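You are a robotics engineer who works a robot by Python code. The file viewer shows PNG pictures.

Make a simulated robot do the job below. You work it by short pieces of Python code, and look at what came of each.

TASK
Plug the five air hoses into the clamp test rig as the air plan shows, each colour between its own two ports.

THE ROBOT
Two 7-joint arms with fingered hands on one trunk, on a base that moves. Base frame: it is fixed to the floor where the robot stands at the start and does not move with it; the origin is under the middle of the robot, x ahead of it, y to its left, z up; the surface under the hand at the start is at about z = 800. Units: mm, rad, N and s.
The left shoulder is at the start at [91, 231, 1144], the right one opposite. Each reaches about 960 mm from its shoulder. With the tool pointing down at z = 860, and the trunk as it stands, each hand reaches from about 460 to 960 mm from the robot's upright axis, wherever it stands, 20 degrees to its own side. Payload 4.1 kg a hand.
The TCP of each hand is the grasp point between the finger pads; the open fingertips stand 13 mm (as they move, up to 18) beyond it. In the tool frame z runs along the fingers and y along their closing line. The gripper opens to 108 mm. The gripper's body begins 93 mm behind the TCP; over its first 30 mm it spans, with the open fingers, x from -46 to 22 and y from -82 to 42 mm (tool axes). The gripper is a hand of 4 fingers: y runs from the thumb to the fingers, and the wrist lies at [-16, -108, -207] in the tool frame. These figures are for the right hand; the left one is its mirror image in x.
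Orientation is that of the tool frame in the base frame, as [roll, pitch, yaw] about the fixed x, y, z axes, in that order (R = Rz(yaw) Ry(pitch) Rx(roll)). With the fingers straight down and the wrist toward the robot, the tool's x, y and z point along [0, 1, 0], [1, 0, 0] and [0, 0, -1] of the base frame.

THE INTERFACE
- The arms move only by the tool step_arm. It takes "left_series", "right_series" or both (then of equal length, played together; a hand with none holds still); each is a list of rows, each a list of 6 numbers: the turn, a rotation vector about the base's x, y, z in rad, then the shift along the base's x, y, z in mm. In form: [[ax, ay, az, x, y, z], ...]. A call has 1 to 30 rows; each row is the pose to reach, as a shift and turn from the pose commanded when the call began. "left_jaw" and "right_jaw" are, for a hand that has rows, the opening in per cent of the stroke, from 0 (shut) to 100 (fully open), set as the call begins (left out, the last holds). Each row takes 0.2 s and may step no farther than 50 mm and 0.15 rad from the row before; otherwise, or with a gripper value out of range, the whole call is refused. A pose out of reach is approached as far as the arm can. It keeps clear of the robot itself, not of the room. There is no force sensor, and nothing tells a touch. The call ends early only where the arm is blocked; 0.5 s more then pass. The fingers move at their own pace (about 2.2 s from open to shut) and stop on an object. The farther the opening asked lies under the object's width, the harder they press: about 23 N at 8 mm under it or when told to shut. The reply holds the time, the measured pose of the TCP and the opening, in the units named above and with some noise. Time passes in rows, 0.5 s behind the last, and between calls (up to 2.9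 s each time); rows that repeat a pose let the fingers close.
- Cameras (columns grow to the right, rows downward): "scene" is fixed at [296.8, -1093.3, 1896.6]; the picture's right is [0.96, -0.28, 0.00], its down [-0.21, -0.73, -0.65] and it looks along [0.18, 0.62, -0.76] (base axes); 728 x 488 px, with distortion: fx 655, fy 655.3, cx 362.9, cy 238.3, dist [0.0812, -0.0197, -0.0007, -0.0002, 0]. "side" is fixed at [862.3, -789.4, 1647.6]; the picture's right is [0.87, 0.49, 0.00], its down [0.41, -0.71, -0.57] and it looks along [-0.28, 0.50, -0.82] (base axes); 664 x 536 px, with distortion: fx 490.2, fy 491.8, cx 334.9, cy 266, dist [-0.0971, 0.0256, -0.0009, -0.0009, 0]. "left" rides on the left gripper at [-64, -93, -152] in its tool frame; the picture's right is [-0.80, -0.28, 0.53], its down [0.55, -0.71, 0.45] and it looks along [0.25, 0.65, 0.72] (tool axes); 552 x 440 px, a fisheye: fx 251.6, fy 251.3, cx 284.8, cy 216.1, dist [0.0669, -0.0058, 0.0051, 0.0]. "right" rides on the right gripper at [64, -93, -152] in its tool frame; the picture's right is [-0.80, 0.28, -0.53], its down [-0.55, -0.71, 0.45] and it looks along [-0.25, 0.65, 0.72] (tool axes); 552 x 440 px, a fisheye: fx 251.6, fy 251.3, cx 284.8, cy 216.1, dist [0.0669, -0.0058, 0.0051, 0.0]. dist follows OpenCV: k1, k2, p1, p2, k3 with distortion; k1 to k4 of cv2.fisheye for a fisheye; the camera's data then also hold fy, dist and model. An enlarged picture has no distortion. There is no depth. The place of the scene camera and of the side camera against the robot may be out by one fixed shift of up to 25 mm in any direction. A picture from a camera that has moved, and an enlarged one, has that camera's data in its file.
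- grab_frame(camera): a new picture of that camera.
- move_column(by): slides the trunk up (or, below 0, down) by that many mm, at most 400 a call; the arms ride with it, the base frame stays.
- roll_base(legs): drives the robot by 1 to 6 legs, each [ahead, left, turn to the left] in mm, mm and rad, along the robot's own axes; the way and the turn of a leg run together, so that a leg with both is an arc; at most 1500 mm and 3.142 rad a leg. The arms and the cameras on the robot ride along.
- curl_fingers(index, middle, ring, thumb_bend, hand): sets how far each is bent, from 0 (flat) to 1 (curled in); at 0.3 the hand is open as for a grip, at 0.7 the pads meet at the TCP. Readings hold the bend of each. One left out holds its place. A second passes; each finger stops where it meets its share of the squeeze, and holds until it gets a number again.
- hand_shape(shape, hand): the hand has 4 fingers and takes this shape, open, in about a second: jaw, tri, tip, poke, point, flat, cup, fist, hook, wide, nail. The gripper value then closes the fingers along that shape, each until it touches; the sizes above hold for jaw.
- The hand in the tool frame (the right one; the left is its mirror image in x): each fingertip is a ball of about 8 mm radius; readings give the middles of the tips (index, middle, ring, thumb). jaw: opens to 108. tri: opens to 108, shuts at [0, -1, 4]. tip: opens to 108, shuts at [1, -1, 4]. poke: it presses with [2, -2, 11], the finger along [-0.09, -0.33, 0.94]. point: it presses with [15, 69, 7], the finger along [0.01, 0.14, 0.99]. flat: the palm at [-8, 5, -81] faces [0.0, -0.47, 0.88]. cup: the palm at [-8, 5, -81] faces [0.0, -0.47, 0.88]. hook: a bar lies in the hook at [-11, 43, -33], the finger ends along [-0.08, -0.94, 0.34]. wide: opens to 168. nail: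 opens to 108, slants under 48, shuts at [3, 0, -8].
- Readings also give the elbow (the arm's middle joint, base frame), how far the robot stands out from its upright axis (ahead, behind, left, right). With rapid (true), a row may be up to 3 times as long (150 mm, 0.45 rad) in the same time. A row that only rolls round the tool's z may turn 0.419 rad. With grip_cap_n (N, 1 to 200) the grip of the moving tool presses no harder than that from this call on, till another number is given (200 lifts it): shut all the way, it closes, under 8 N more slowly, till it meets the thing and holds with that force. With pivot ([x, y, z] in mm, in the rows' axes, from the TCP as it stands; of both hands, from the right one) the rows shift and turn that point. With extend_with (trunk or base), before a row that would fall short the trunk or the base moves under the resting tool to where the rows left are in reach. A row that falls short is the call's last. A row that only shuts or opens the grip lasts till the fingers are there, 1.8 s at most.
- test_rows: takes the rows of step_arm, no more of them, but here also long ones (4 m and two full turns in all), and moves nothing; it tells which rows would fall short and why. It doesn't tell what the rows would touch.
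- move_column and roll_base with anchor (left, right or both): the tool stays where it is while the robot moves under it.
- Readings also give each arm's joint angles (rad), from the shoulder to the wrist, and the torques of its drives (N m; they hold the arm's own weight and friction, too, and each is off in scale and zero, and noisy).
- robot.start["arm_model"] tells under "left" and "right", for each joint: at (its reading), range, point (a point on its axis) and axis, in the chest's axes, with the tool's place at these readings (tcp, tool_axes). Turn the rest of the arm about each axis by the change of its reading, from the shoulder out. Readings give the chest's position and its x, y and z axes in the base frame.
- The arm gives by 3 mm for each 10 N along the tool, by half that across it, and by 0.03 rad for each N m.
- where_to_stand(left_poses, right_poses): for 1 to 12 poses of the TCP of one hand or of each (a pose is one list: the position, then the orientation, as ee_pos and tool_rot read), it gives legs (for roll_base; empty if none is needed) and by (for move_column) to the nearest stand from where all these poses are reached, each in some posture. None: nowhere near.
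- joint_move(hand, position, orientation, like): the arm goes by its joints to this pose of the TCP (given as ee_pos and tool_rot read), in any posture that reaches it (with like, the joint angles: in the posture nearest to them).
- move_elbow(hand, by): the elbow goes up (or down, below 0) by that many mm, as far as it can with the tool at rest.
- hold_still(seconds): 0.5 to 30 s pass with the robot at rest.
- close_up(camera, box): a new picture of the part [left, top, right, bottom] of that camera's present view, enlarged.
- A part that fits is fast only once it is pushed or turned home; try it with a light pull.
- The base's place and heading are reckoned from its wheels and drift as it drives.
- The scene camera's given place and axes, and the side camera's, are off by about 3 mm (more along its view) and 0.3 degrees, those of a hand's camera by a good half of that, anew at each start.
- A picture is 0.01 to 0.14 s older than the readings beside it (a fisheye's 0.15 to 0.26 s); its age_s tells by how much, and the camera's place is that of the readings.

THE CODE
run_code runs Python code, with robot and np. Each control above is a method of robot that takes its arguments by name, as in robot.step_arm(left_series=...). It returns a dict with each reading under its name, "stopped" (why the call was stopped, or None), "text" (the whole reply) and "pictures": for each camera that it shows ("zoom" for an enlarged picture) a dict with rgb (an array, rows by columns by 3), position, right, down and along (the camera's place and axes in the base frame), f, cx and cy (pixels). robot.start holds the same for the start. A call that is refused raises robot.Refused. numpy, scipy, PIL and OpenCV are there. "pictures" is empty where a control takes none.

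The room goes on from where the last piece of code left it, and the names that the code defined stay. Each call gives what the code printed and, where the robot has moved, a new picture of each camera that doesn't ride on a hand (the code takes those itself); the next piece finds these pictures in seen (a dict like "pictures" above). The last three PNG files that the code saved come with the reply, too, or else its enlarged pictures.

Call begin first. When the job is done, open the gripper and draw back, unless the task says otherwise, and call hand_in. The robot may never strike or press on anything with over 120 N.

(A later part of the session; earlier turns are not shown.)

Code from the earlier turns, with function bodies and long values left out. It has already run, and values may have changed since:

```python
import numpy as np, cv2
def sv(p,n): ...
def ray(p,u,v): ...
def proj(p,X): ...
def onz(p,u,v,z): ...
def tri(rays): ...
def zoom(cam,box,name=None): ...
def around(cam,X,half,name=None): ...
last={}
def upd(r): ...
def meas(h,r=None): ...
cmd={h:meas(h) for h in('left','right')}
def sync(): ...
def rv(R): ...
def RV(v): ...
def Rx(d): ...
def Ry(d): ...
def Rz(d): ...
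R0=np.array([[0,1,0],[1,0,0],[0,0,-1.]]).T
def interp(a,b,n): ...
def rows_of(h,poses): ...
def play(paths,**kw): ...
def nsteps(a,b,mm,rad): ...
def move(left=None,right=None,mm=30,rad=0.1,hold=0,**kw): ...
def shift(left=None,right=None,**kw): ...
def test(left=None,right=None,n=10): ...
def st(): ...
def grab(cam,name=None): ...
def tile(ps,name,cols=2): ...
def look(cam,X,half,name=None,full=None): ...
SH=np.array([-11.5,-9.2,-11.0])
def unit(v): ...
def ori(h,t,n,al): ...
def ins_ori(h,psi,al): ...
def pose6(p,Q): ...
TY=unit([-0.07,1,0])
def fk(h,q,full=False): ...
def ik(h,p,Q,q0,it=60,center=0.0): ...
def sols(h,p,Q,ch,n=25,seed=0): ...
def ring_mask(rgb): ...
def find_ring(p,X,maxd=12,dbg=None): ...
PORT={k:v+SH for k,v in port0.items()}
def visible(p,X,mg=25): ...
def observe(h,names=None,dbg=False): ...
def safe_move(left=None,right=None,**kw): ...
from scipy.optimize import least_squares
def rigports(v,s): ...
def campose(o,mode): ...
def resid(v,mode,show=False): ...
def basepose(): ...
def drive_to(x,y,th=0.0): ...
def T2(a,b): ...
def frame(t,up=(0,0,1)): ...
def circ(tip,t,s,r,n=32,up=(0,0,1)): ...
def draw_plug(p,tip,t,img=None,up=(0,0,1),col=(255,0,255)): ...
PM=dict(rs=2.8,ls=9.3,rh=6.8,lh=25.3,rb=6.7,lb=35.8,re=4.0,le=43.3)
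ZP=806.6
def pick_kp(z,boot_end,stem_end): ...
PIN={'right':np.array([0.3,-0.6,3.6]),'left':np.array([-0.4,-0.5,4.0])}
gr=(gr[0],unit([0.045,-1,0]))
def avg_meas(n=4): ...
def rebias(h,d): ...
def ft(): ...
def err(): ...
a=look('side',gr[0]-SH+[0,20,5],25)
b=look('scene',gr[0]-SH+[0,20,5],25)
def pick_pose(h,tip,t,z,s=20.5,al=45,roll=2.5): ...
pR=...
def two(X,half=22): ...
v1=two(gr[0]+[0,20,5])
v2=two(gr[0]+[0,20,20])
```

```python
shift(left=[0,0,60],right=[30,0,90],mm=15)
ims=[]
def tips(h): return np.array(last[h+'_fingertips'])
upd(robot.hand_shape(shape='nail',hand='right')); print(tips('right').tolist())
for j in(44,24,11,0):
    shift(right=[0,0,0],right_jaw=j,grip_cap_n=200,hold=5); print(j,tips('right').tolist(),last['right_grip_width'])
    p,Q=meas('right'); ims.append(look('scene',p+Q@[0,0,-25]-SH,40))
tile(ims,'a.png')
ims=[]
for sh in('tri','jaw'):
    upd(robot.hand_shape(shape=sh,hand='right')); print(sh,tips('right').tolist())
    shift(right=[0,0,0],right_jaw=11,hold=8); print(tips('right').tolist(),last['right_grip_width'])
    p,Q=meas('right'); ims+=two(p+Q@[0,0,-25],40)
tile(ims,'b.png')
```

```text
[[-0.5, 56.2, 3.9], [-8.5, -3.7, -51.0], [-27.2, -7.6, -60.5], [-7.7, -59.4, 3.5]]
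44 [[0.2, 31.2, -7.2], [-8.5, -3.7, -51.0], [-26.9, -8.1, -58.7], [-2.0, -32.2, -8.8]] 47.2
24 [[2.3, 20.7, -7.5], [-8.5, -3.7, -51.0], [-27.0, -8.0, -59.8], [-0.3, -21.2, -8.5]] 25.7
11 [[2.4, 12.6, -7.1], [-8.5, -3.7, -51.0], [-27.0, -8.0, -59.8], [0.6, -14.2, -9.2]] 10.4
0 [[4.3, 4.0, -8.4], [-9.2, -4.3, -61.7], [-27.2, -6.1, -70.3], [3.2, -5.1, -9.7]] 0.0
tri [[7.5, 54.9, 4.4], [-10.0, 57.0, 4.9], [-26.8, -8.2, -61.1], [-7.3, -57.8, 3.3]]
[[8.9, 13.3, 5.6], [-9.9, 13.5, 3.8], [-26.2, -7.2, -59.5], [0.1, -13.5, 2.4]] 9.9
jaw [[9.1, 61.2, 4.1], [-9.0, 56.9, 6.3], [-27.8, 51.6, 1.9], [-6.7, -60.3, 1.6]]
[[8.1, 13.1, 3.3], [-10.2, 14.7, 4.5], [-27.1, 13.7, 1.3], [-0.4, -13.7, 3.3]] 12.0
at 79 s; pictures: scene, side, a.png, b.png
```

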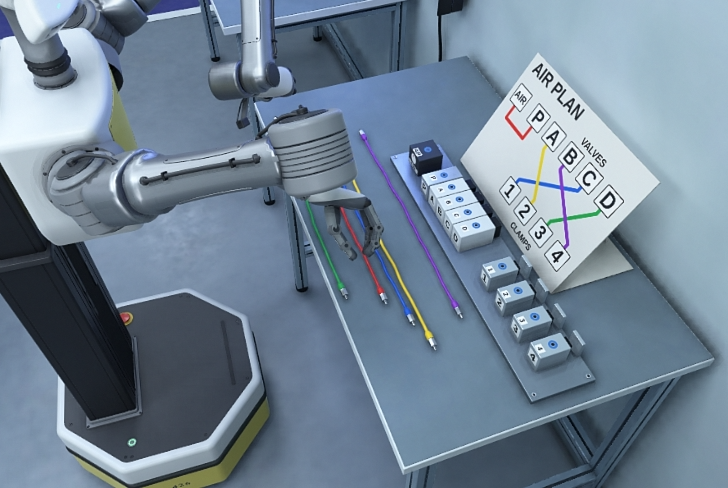

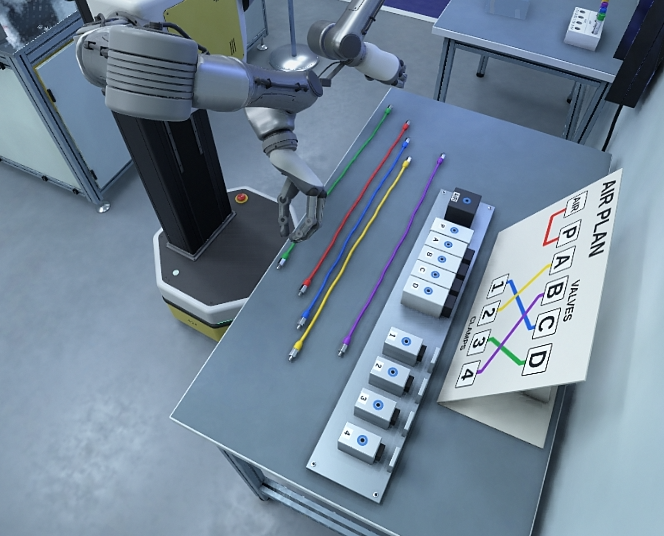

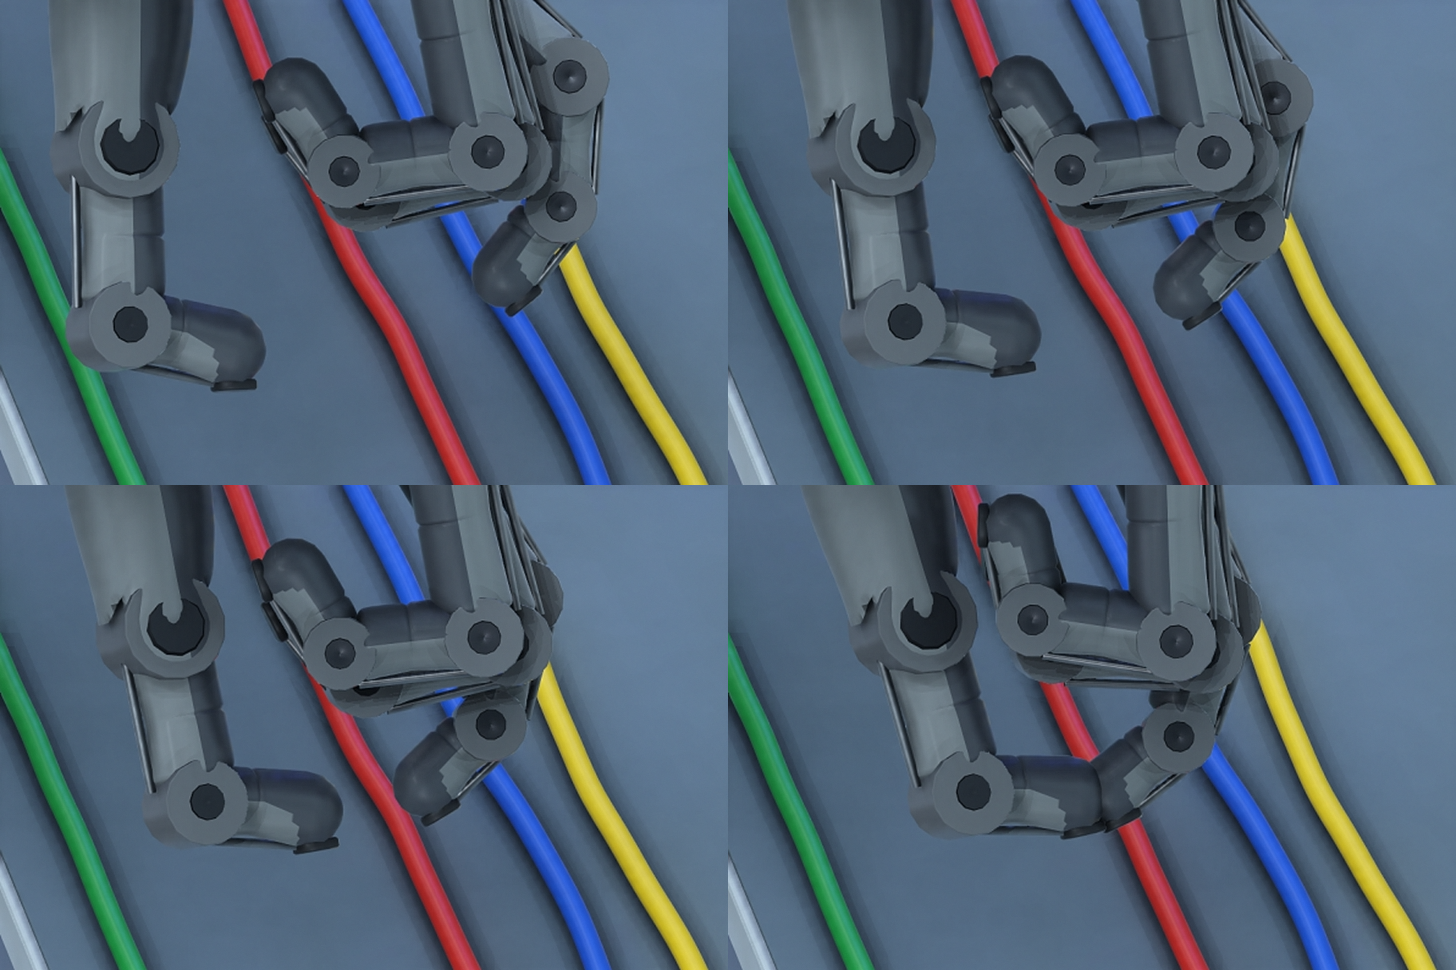

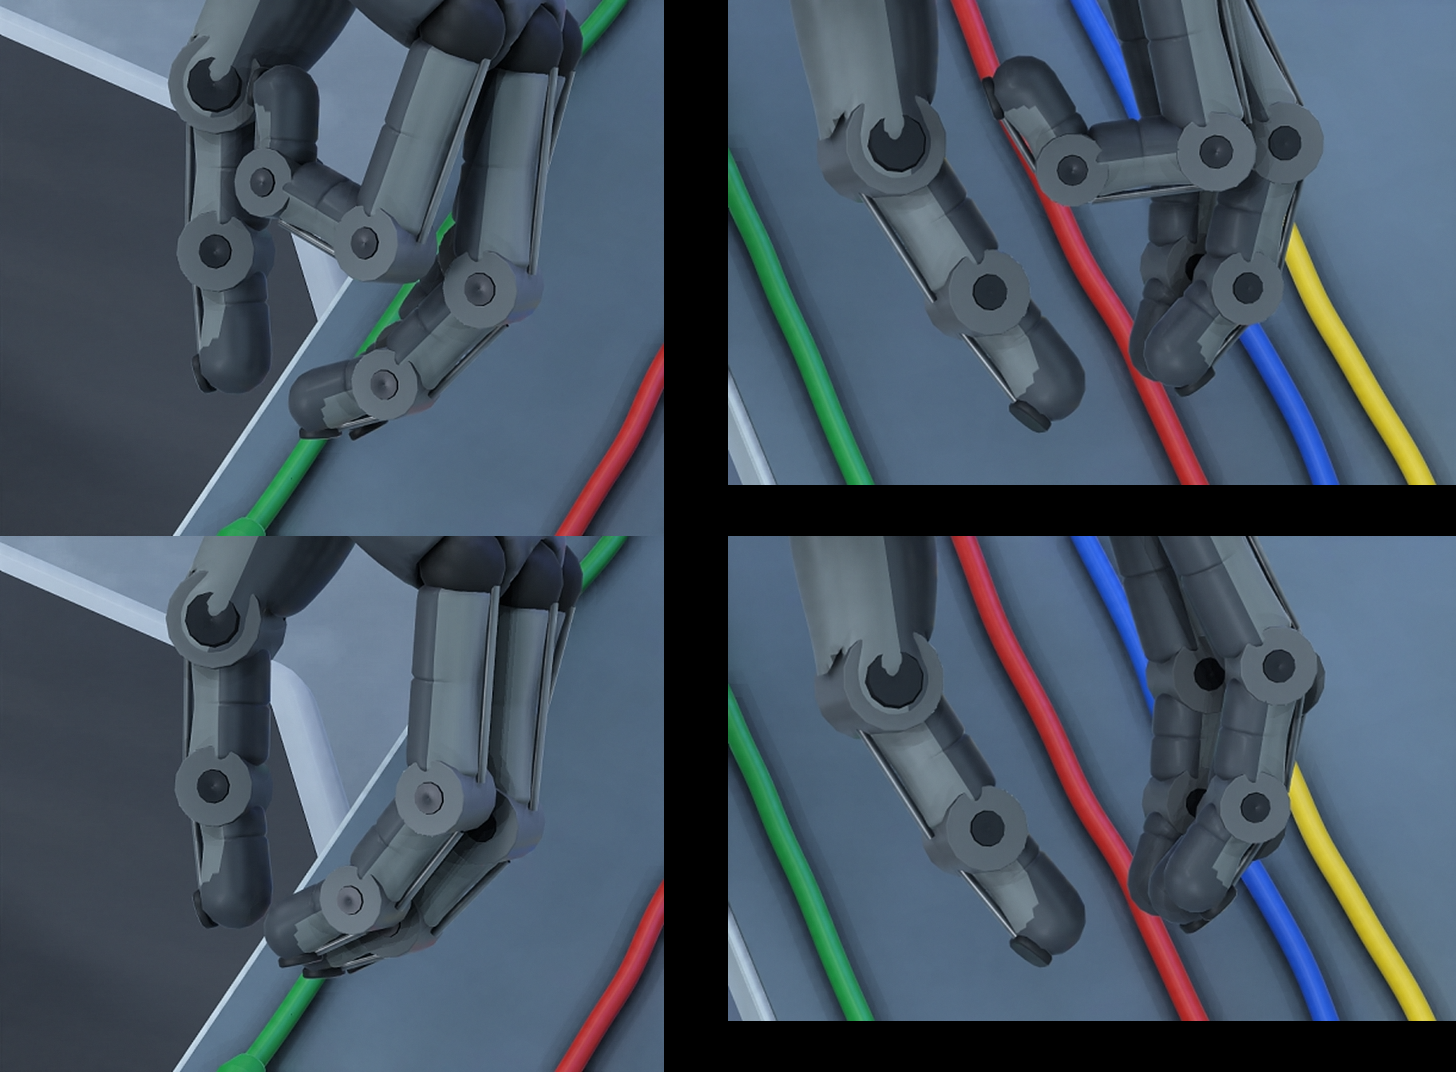

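```python
HUE={'green':(50,85),'red':(170,8),'blue':(104,120),'yellow':(18,36),'purple':(126,150)}
def cmask(rgb,col):
    hsv=cv2.cvtColor(cv2.GaussianBlur(np.ascontiguousarray(rgb).astype(np.uint8),(0,0),1.0),cv2.COLOR_RGB2HSV)
    a,b=HUE[col]; H=hsv[...,0]
    m=((H>=a)&(H<=b)) if a<b else ((H>=a)|(H<=b))
    m&=(hsv[...,1]>(165 if col=='blue' else 105))&(hsv[...,2]>35)
    m=cv2.morphologyEx(m.astype(np.uint8),cv2.MORPH_OPEN,np.ones((3,3),np.uint8))
    return cv2.morphologyEx(m,cv2.MORPH_CLOSE,np.ones((5,5),np.uint8))
from scipy.ndimage import map_coordinates
def sdist(m): return cv2.distanceTransform(1-m,cv2.DIST_L2,5)-cv2.distanceTransform(m,cv2.DIST_L2,5)
def boot_pts(p,tip,t):
    # silhouette points of the boot (3D): sides of cylinder and cone, and the rim at the hex if seen from behind
    t=unit(t); c=tip-t*31; v=unit(c-p['position']); n=unit(np.cross(t,v)); u=np.cross(n,t); m=PM; pts=[]
    if u@v<0: u=-u
    for s in np.linspace(m['lh']+0.7,m['lb']-0.5,7):
        pts+=[tip-t*s+n*m['rb'],tip-t*s-n*m['rb']]
    k=(m['rb']-m['re'])/(m['le']-m['lb']); cs=k*(t@v)/max(u@v,1e-6)
    if abs(cs)<0.8:
        for s in np.linspace(m['lb']+1,m['le']-1,4):
            r=m['rb']-k*(s-m['lb'])
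            for sg in(1,-1): pts.append(tip-t*s+r*(u*cs+sg*n*np.sqrt(1-cs*cs)))
    else:
        for i in range(8): pts.append(pts[i])
    for a in np.radians(np.linspace(-65,65,11)):
        pts.append(tip-t*m['lh']+m['rb']*(-u*np.cos(a)+n*np.sin(a))*(1 if t@v>0 else 0.95))
    return np.array(pts)
def boot_res(p,D,tip,t):
    X=boot_pts(p,tip,t); uv=proj(p,X); sc=((X[0]-p['position'])@p['along'])/p['f']
    return map_coordinates(D,[uv[:,1],uv[:,0]],order=1,mode='nearest')*sc
def fit_table(p,col,tip,t,z=None,rng=9):
    z=ZP if z is None else z; D=sdist(cmask(p['rgb'],col)); a0=np.arctan2(t[1],t[0]); t0=unit([t[0],t[1],0]); c0=np.array([tip[0],tip[1],z])-t0*31; n0=np.array([-t0[1],t0[0],0])
    def mk(v): tt=np.array([np.cos(a0+v[2]/20),np.sin(a0+v[2]/20),0]); return c0+t0*v[0]+n0*v[1]+tt*31,tt
    best=None
    for d0 in(-rng,0,rng):
        for d1 in(-rng,0,rng):
            f=least_squares(lambda v:boot_res(p,D,*mk(v)),[d0,d1,0],loss='soft_l1',f_scale=0.3,diff_step=None,x_scale=1.0,max_nfev=40)
            if best is None or f.cost<best.cost: best=f
    return (*mk(best.x),float(np.sqrt(np.mean(best.fun**2))))
def tq(h): return np.array(last[h+'_joint torques'],float)
TW=1/np.array([0.35,0.35,0.25,0.3,0.07,0.06,0.05])
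def force(h,tq0):
    P,R,pts,axs=fk(h,last[h+'_joint angles'],True); J=np.cross(axs,P-pts)/1000
    F=np.linalg.lstsq(np.vstack([J*TW[:,None],np.eye(3)*0.05]),np.r_[-(tq(h)-tq0)*TW,0,0,0],rcond=None)[0]
    return np.array(last['chest axes']).T@F
upd(robot.hand_shape(shape='nail',hand='right'))
NP={'right':np.array([1.8,-0.6,-8.0]),'left':np.array([-1.8,-0.6,-8.0])}
def nail_pose(h,tip,t,z,s=18,al=0):
    Q=ori(h,t,[0,0,-1],al); c=np.array(tip)-unit(t)*s; c[2]=z
    return c-Q@NP[h],Q
safe_move(right=nail_pose('right',*gr,845),right_jaw=21,hold=2)
z=look('right',gr[0]-gr[1]*22,30); g=fit_table(z,'green',*gr); print(g)
tile([draw_plug(z,g[0],g[1]),np.dstack([cmask(z['rgb'],'green')*255]*3)],'a.png'); ft()
```

```text
(array([ 467.34, -362.46,  806.6 ]), array([ 0.06, -1.  ,  0.  ]), 0.22865134448367344)
L [-0.2, 20.0, 5.3] [0.9, -21.5, 3.5] 23.0 R [2.1, 19.0, -8.0] [0.3, -20.5, -7.8] 22.2
at 83 s; pictures: scene, side, a.png
```

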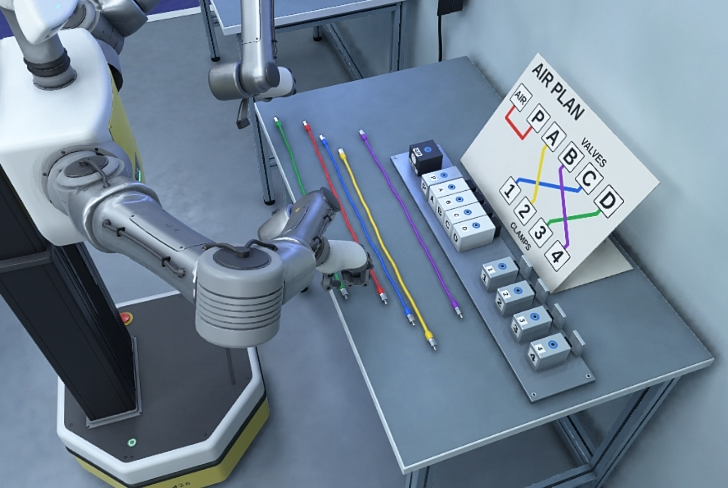

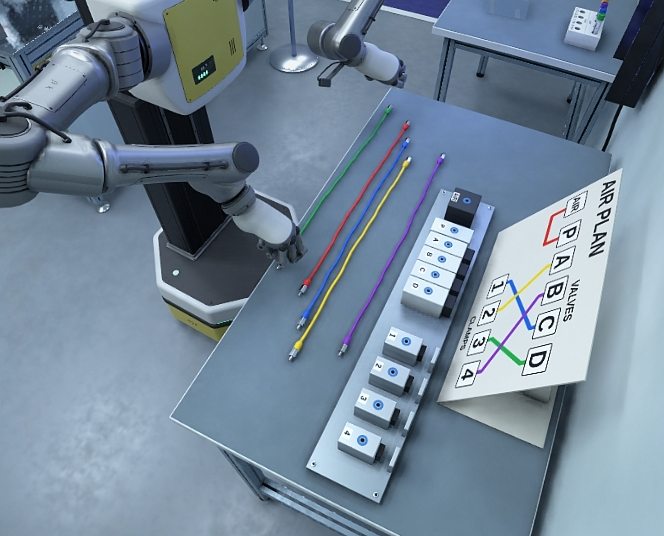

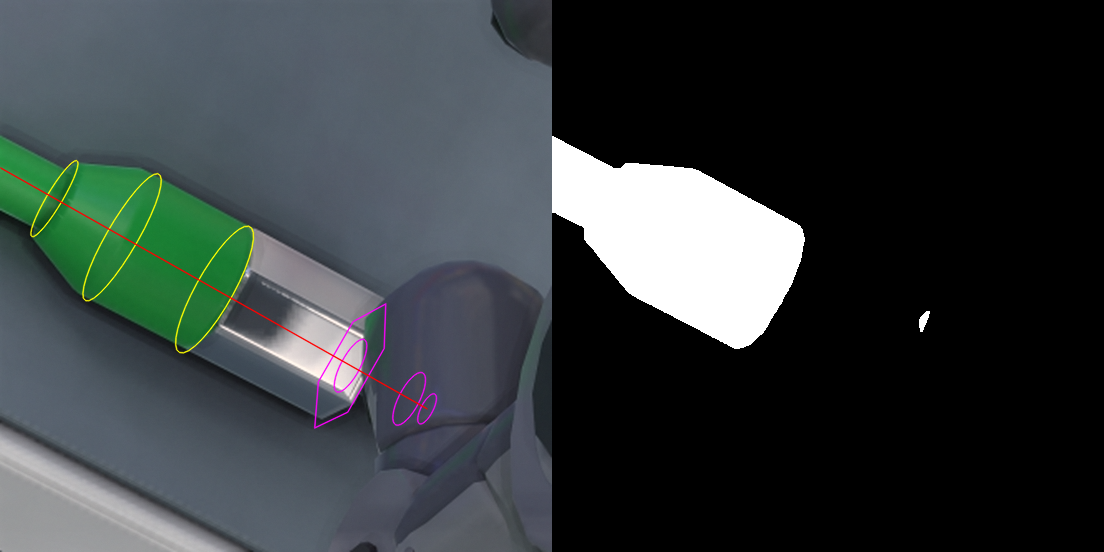

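```python
PM.update(rb=6.5,rh=6.5)
gr=g[:2]
def touch_down(h,posef,z0,zmin,fz=2.0,step=1.0):
    move(**{h:posef(z0)},mm=8,hold=1); t0=tq(h); z=z0
    while z>zmin:
        z-=step; move(**{h:posef(z)}); F=force(h,t0); print(z,F,meas(h)[0]-cmd[h][0])
        if F[2]>fz: break
    return z
zc=touch_down('right',lambda z:nail_pose('right',*gr,z),815,805,fz=2.5); ft()
v1=two(gr[0]+[0,20,5])
shift(right=[0,0,0],right_jaw=0,grip_cap_n=5,hold=5); ft(); err()
v2=two(gr[0]+[0,20,5]); tile(v1+v2,'a.png'); z1=look('right',meas('right')[0],30)
shift(right=[0,0,32],mm=8); ft(); err()
tile([z1,look('right',meas('right')[0],30)],'b.png')
```

```text
814.0 [ 0.03 -0.36 -0.66] [0.5  1.86 0.1 ]
813.0 [-0.24 -0.82  0.79] [-1.3   1.26 -0.3 ]
812.0 [-0.47 -0.95  1.57] [-1.3   0.16 -0.4 ]
811.0 [ 0.5   0.02 -0.86] [-0.6   1.36 -1.  ]
810.0 [ 0.48 -0.7  -0.46] [ 0.1   1.06 -1.5 ]
809.0 [1.21 0.12 0.74] [ 0.2   0.96 -0.7 ]
808.0 [1.16 0.89 1.57] [0.2  0.76 0.  ]
807.0 [0.81 0.38 4.48] [0.2  0.86 1.  ]
L [-0.2, 20.0, 5.3] [0.9, -21.5, 3.5] 23.0 R [2.1, 19.0, -8.0] [0.4, -19.4, -8.9] 22.7
L [-0.2, 20.0, 5.3] [0.9, -21.5, 3.5] 23.0 R [2.7, 11.8, -8.4] [1.9, -10.8, -8.8] 8.7
l [ 0.33 -0.59  0.49] tq [19.34  5.4   6.38 -0.3   0.35  0.82  0.05] r [-0.3  -1.24  0.7 ] tq [14.71  2.62  6.03  3.62  0.3  -0.1  -0.31]
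L [-0.2, 20.0, 5.3] [0.9, -21.5, 3.5] 23.0 R [2.9, 11.0, -8.8] [1.8, -10.1, -9.2] 7.4
l [ 0.33 -0.59  0.49] tq [19.5   5.79  6.28 -0.97  0.4   0.77  0.04] r [ 0.3   1.06 -0.7 ] tq [15.81  2.09  7.39  2.19  0.03  0.   -0.2 ]
at 91 s; pictures: scene, side, a.png, b.png
```

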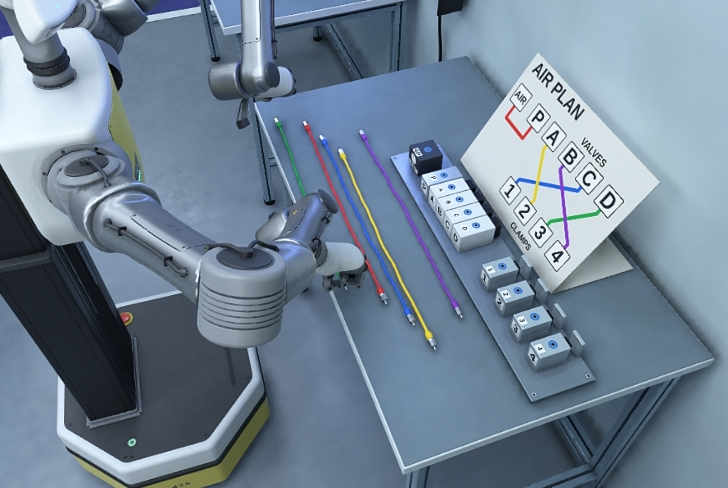

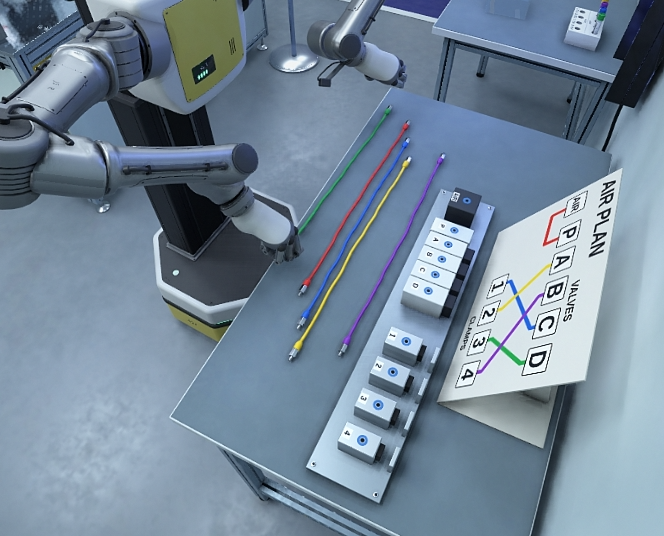

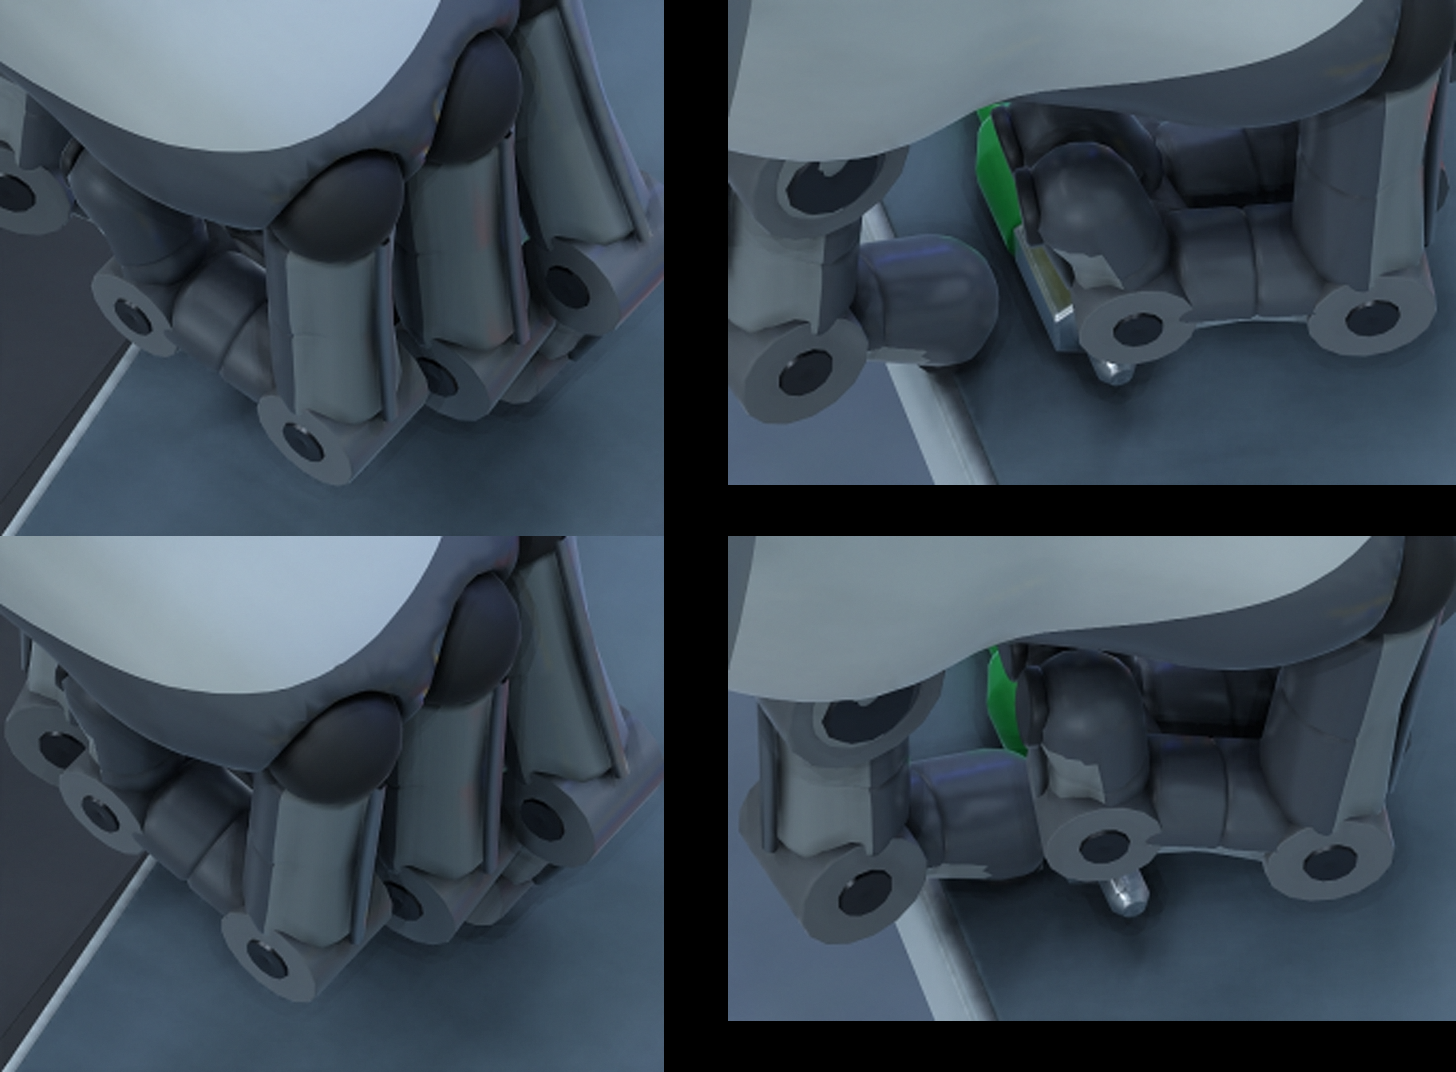

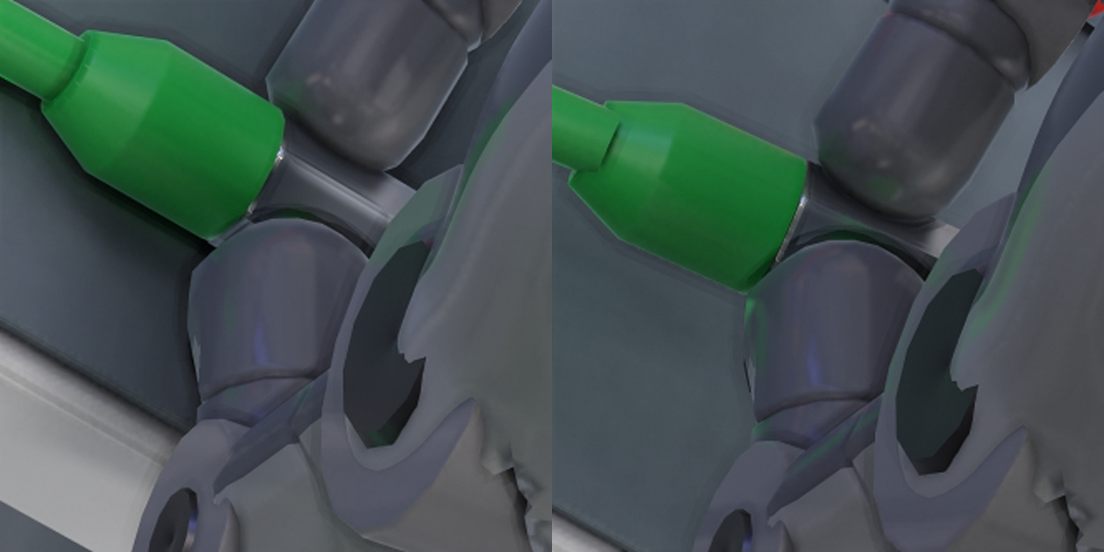

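```python
ims=[]
for cap in(10,16):
    shift(right=[0,0,0],right_jaw=0,grip_cap_n=cap,hold=4); ft(); ims.append(look('right',meas('right')[0],30))
upd(robot.hold_still(seconds=3)); ft(); ims.append(look('right',meas('right')[0],30))
shift(right=[20,40,90],mm=10); ft(); ims.append(look('right',meas('right')[0],30))
tile(ims,'a.png'); tile([grab('left'),grab('right')],'b.png')
```

```text
L [-0.2, 20.0, 5.3] [0.9, -21.5, 3.5] 23.0 R [4.5, 10.6, -7.9] [1.8, -10.1, -9.2] 4.2
L [-0.2, 20.0, 5.3] [0.9, -21.5, 3.5] 23.0 R [2.4, 10.2, -8.3] [1.6, -9.9, -8.3] 2.7
L [-0.2, 20.0, 5.3] [0.9, -21.5, 3.5] 23.0 R [2.6, 8.2, -7.4] [2.2, -9.1, -8.8] 1.5
L [-0.2, 20.0, 5.3] [0.9, -21.5, 3.5] 23.0 R [2.6, 8.2, -7.4] [2.2, -9.1, -8.8] 1.5
at 100 s; pictures: scene, side, a.png, b.png
```

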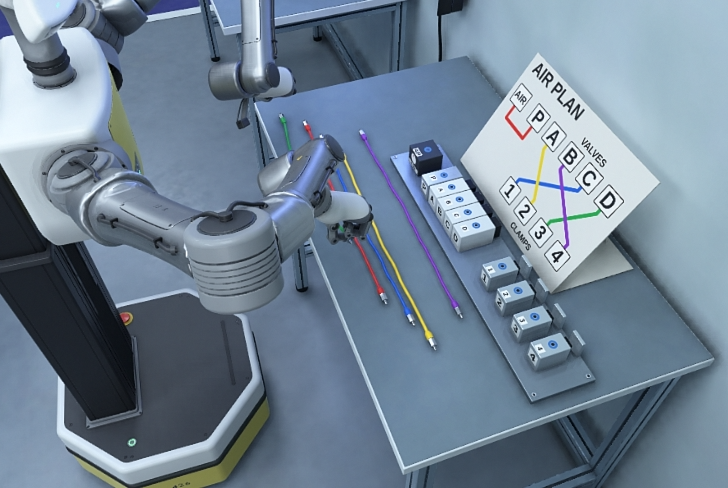

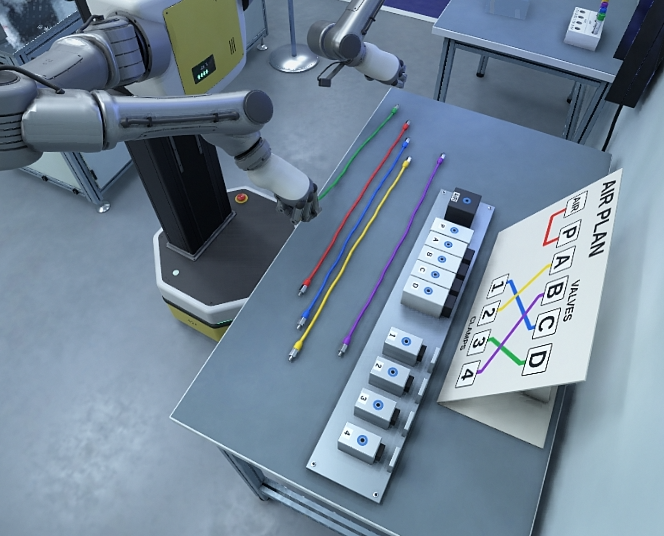

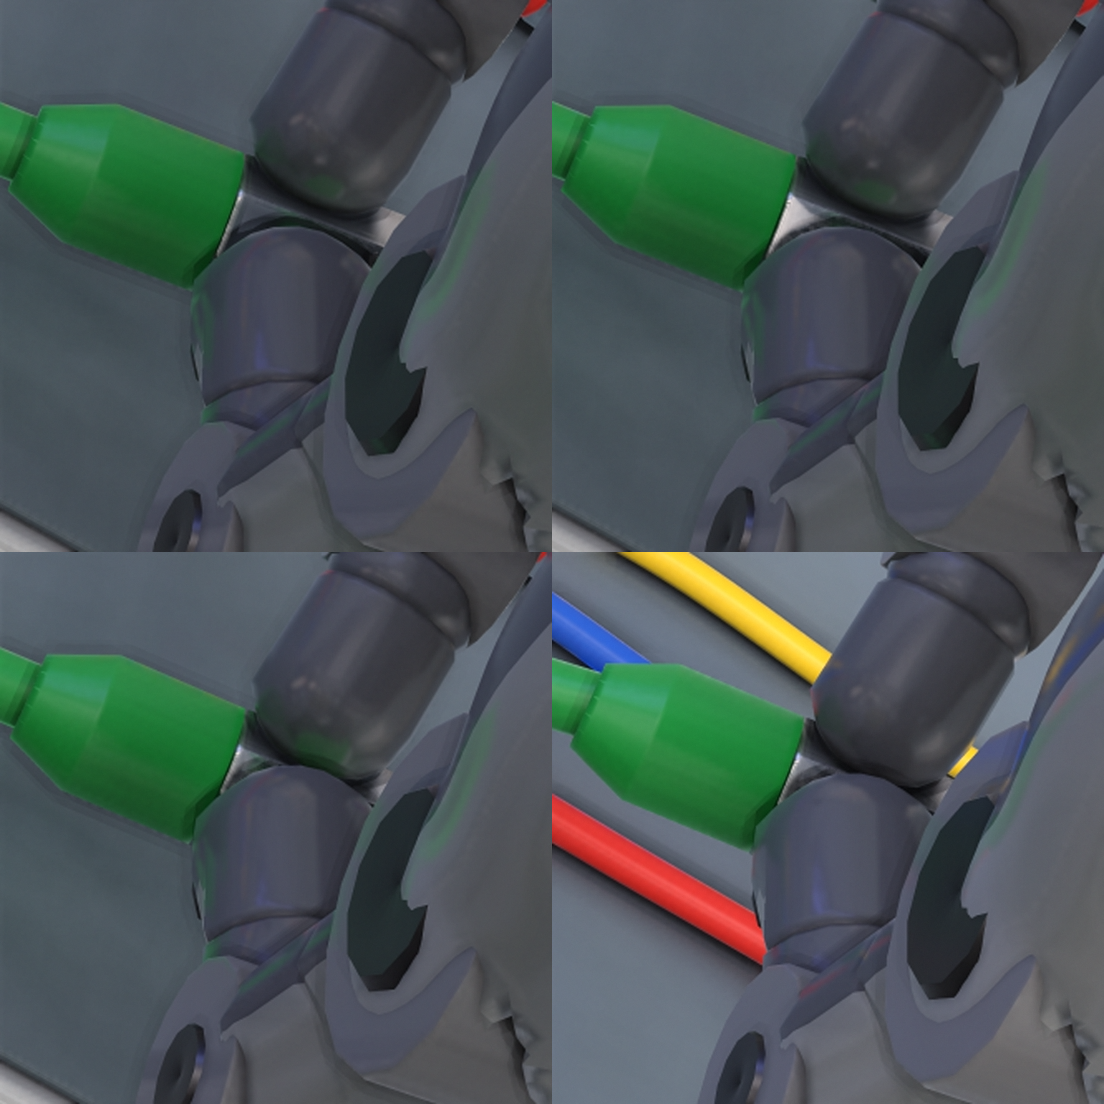

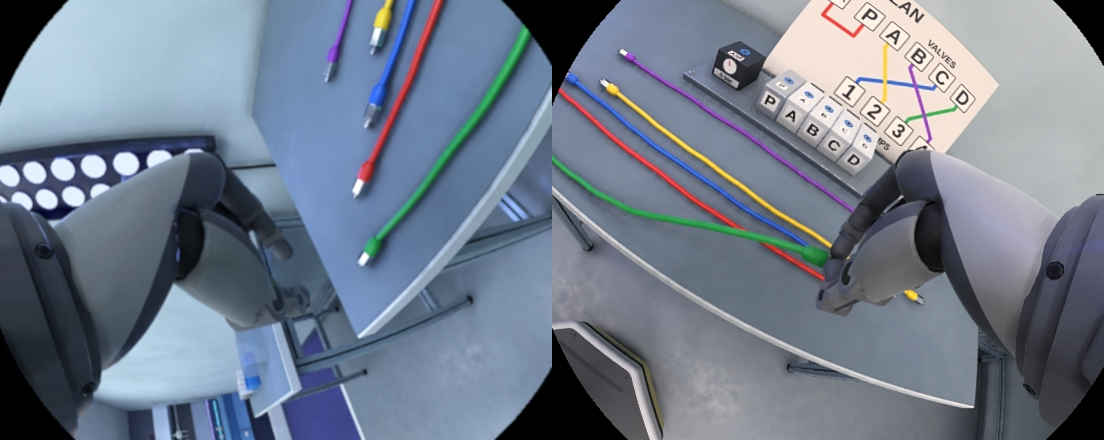

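```python
shift(right=[0,0,0],right_jaw=0,grip_cap_n=8); ft()
safe_move(right=(cmd['right'][0]+[0,0,-20],ori('right',-TY,[0,0,-1],40)),rad=0.08); ft()
p,Q=meas('right'); V=two(p+Q@[0,0,-5],22); zr=look('right',p,30)
tile(V+[zr],'a.png')
```

```text
L [-0.2, 20.0, 5.3] [0.9, -21.5, 3.5] 23.0 R [4.5, 9.2, -7.5] [1.6, -9.2, -8.9] 2.5
L [-0.2, 20.0, 5.3] [0.9, -21.5, 3.5] 23.0 R [2.5, 8.8, -8.1] [1.6, -9.2, -8.9] 3.6
at 103 s; pictures: scene, side, a.png
```

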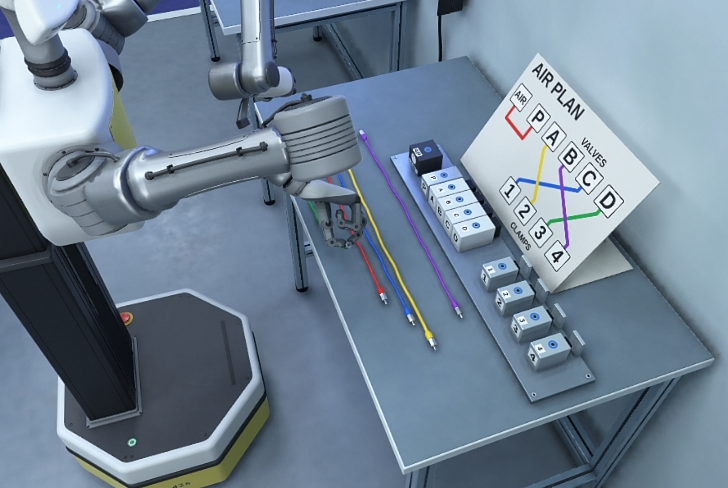

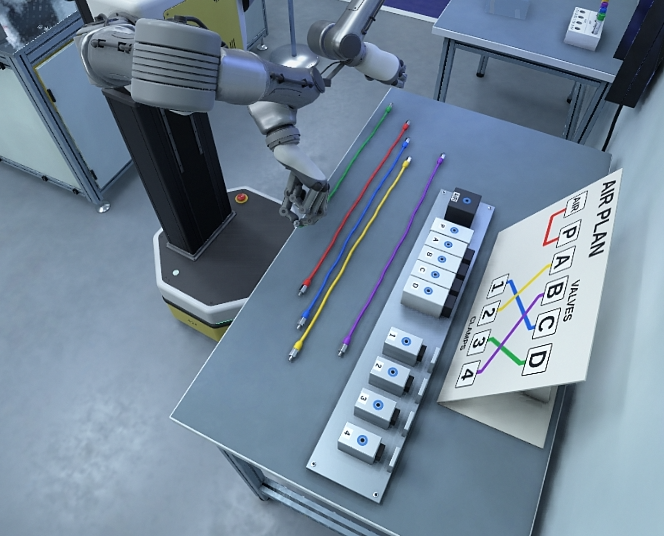

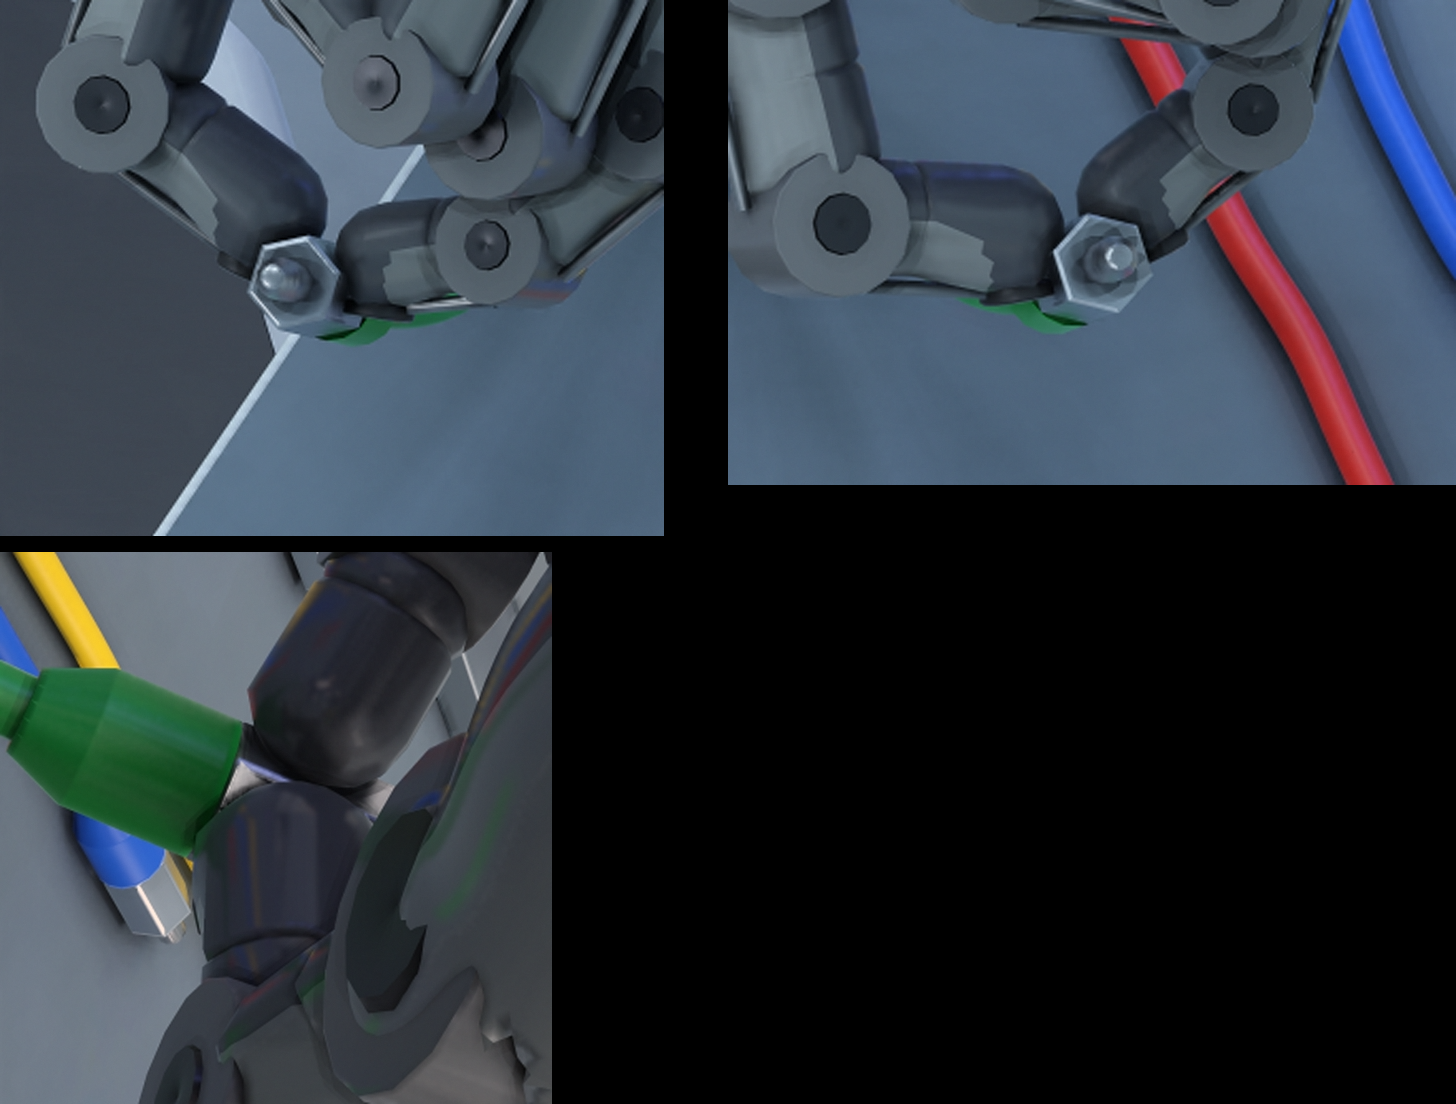

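```python
gr=(np.array([478,-360,ZP]),gr[1])
safe_move(right=nail_pose('right',*gr,850,al=-8),rad=0.08,mm=15)
move(right=nail_pose('right',*gr,815,al=-8),mm=8); ft()
shift(right=[0,0,0],right_jaw=22,hold=4); ft()
shift(right=[0,0,100],mm=20)
# park both hands high, fingers down
upd(robot.hand_shape(shape='nail',hand='left'))
safe_move(left=(np.array([520,180,1000.]),R0),right=(np.array([480,-400,1020.]),R0),left_jaw=21,mm=35)
st()
def dori(h,t,n,al):
    t=unit(t); n=np.array(n,float); n=unit(n-t*(n@t)); a=np.radians(al)
    z=np.sin(a)*t+np.cos(a)*n; x=(np.cos(a)*t-np.sin(a)*n)*(1 if h=='right' else -1)
    return np.stack([x,np.cross(z,x),z],1)
def dins(h,psi,al):
    s=1 if h=='right' else -1; a=np.radians(4+s*psi)
    return dori(h,[0,0,-1],[np.cos(a),np.sin(a),0],al)
for ch in([0,-600,1118],[0,-600,1200],[50,-700,1118]):
    ch=np.array(ch,float); print('chest',ch)
    for nm,x in(('pick',(np.array([672,-440,800.]),dori('left',-TY,[0,0,-1],25))),('ins4',(PORT['4']+[0,0,12],dins('left',0,25))),('ins1',(PORT['1']+[0,0,12],dins('left',0,25)))):
        for q,m,el in sols('left',*x,ch,n=15): 
            if m>0.15: print(nm,q,round(m,2),el.round(0))
```

```text
L [-0.2, 20.0, 5.3] [0.9, -21.5, 3.5] 23.0 R [2.5, 8.8, -8.1] [1.6, -9.2, -8.9] 1.7
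L [-0.2, 20.0, 5.3] [0.9, -21.5, 3.5] 23.0 R [1.9, 20.1, -7.7] [0.3, -20.2, -8.7] 23.8
left [ 519.7  178.9 1000. ] err [-0.3 -1.1  0. ] rot err deg [0.06 0.15 0.13] w 24.5 q [1.981, 1.456, -1.817, 2.189, -1.827, 1.04, -1.901] elb [256.6, 468.8, 1310.9]
right [ 478.6 -397.8 1020.7] err [-1.4  2.2  0.7] rot err deg [ 0.23 -0.15  0.13] w 23.7 q [2.065, 1.817, -1.911, 2.225, -1.71, 1.011, -2.269] elb [137.0, -651.8, 1280.5]
base [-3.3, -63.7, 0.002] chest [1.2, -62.3, 1119.8] t 114.4
chest [   0. -600. 1118.]
pick [ 1.38  1.05 -1.66  1.63 -2.12  0.49 -1.65] 0.75 [ 383. -119. 1150.]
pick [ 0.84  0.95 -0.86  1.63 -2.17  0.87 -2.09] 0.7 [ 334.  -99. 1001.]
pick [ 1.02  1.05 -1.39  1.93  0.56 -0.74  1.75] 0.59 [ 345.  -89. 1055.]
ins4 [ 1.35  0.69 -1.73  1.5  -0.33 -0.46  0.75] 0.84 [ 443. -226. 1088.]
ins4 [ 0.75  0.32 -0.4   1.42 -2.47  0.73  1.8 ] 0.39 [ 364. -288.  874.]
ins1 [ 0.85  0.96 -0.89  1.48 -1.81  0.29  1.75] 1.04 [ 334.  -99. 1001.]
ins1 [ 1.2   1.07 -1.56  1.49 -1.18 -0.12  1.46] 1.01 [ 364.  -99. 1100.]
ins1 [ 1.08  1.05 -1.44  1.54 -0.78 -0.13  0.97] 0.97 [ 353.  -93. 1069.]
ins1 [ 0.53  0.2   0.22  1.5  -2.25  1.07  1.12] 0.6 [ 298. -296.  813.]
ins1 [ 0.59 -0.09  0.29  1.78  0.55 -1.32 -1.89] 0.31 [ 303. -409.  814.]
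ins1 [ 1.7   0.96 -2.12  1.8   2.56  0.51 -1.9 ] 0.3 [ 407. -171. 1230.]
chest [   0. -600. 1200.]
pick [ 0.7   0.87 -1.09  1.79  0.49 -0.79  1.49] 0.73 [ 311. -113. 1022.]
pick [ 0.76  0.88 -0.91  1.52 -2.25  0.73 -2.12] 0.62 [ 327. -113. 1044.]
pick [ 1.27  0.95 -1.67  1.54 -2.32  0.43 -1.51] 0.55 [ 395. -136. 1183.]
ins4 [ 0.92  0.53 -1.27  1.39 -0.21 -0.41  0.13] 0.94 [ 392. -239. 1015.]
ins4 [ 1.18  0.6  -1.66  1.33 -0.57 -0.41  0.86] 0.9 [ 432. -240. 1101.]
ins4 [ 0.65  0.24 -0.38  1.28 -2.41  0.57  1.58] 0.45 [ 334. -308.  921.]
ins1 [ 1.09  0.97 -1.5   1.35 -1.65 -0.14  1.85] 1.06 [ 370. -116. 1134.]
ins1 [ 0.45  0.19  0.17  1.36 -2.14  0.91  0.94] 0.59 [ 270. -299.  876.]
ins1 [ 0.43  0.18 -0.06  1.68  0.72 -0.93 -1.73] 0.58 [ 262. -306.  870.]
ins1 [ 1.47  0.91 -1.99  1.69  2.47  0.52 -1.96] 0.39 [ 415. -164. 1233.]
chest [  50. -700. 1118.]
pick [ 0.89  1.29 -1.13  1.74 -1.96  0.58 -2.11] 0.77 [ 325. -131. 1085.]
pick [ 1.23  1.31 -1.58  1.75 -1.99  0.4  -1.92] 0.77 [ 352. -146. 1150.]
pick [ 0.61  1.16 -0.7   1.73 -2.01  0.79 -2.28] 0.72 [ 301. -135. 1010.]
pick [ 0.9   1.31 -1.36  2.04  0.55 -0.59  1.69] 0.47 [ 317. -126. 1085.]
pick [ 0.46 -0.06  0.36  1.98  0.27 -1.76  0.13] 0.25 [ 316. -487.  787.]
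pick [ 1.76 -0.18  2.3   1.78 -0.76 -1.4  -1.27] 0.22 [ 486. -628. 1144.]
ins4 [ 1.26  0.96 -1.7   1.73 -0.49 -0.45  0.8 ] 0.78 [ 441. -232. 1097.]
ins4 [ 1.02  0.93 -1.39  1.79 -0.19 -0.46  0.29] 0.72 [ 418. -223. 1028.]
ins4 [ 0.54  0.43 -0.23  1.66 -2.33  0.84  1.64] 0.53 [ 351. -330.  837.]
ins1 [ 0.38  0.57  0.07  1.57 -1.89  0.93  1.18] 0.94 [ 291. -263.  835.]
ins1 [ 0.6   1.13 -0.76  1.58 -1.3   0.25  1.21] 0.93 [ 303. -142.  996.]
ins1 [ 1.38  1.29 -1.83  1.59 -1.86 -0.25  2.25] 0.74 [ 368. -160. 1175.]
ins1 [ 0.39  0.3   0.15  1.93  0.87 -1.21 -1.7 ] 0.58 [ 300. -355.  794.]
ins1 [ 1.56  1.27 -2.    1.94  2.36  0.39 -1.93] 0.5 [ 379. -175. 1211.]
at 114 s; pictures: scene, side
```

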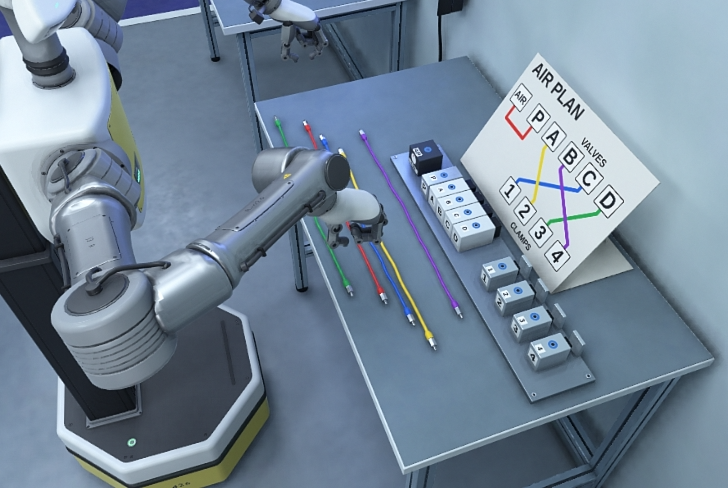

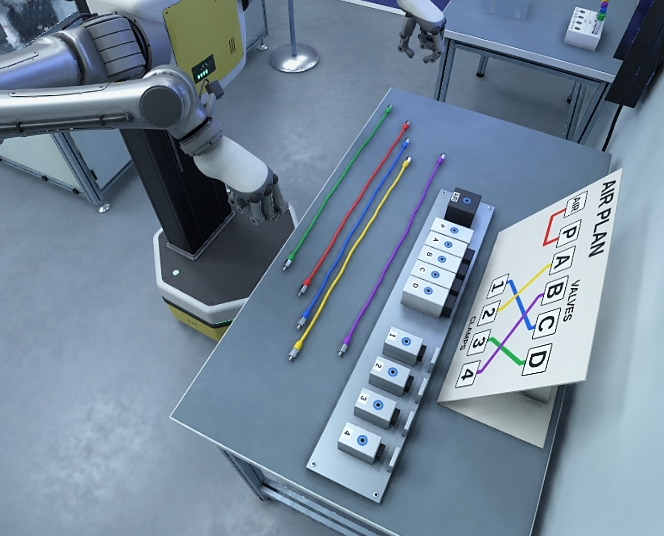

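```python
safe_move(left=(np.array([520,100,1000.]),R0),right=(np.array([470,-380,1020.]),R0))
drive_to(20,-570); st()
def dpick(h,tip,t,z,s=19,al=25):
    Q=dori(h,t,[0,0,-1],al); c=np.array(tip)-unit(t)*s; c[2]=z
    return c-Q@NP[h],Q
pg=(np.array([673,-461,ZP]),-TY)
hov=dpick('left',*pg,870)
safe_move(left=(hov[0]+[0,0,80],hov[1]),mm=35); safe_move(left=hov,hold=2); st()
z=look('left',pg[0]-pg[1]*22,30); g=fit_table(z,'purple',*pg); print(g)
tile([draw_plug(z,g[0],g[1]),grab('left'),grab('right')],'a.png',3)
print(test(left=(PORT['4']+[-40,0,70],dins('left',0,25)),n=20)['text'])
```

```text
left [ 545.9 -401.4 1001.6] err [-2.11 -5.28  1.6 ] rot err deg [0.23 0.09 0.01] w 23.5 q [2.021, 1.22, -1.775, 2.178, -1.836, 1.115, -1.67] elb [349.7, -89.7, 1334.5]
right [ 489.9 -881.6 1018.7] err [-5.71 -5.74 -1.3 ] rot err deg [ 0.23 -0.04 -0.05] w 23.7 q [2.128, 1.784, -1.951, 2.274, -1.733, 1.028, -2.178] elb [164.8, -1143.6, 1286.7]
base [23.9, -557.2, -0.002] chest [25.1, -561.0, 1119.8] t 119.0
left [ 668.5 -450.5  860.8] err [-3.89 -6.75 -1.19] rot err deg [0.01 0.19 0.1 ] w 23.5 q [1.569, 1.056, -1.712, 1.815, -2.159, 0.625, -1.426] elb [414.8, -97.2, 1208.3]
right [ 488.7 -879.2 1019.3] err [-6.91 -3.34 -0.7 ] rot err deg [ 0.23 -0.03  0.07] w 23.7 q [2.126, 1.784, -1.953, 2.278, -1.737, 1.026, -2.175] elb [167.8, -1146.2, 1290.1]
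base [23.9, -557.0, -0.002] chest [24.8, -560.2, 1121.4] t 121.6
(array([ 642.02, -451.77,  806.6 ]), array([-0.08, -1.  ,  0.  ]), 3.515627737387098e+37)
every row is in reach
left fingertips at the last pose, as now bent (base frame): [[738.0, -622.0, 936.0], [702.0, -601.0, 964.0], [702.0, -597.0, 983.0], [735.0, -583.0, 938.0]]
at 122 s; pictures: scene, side, a.png
```

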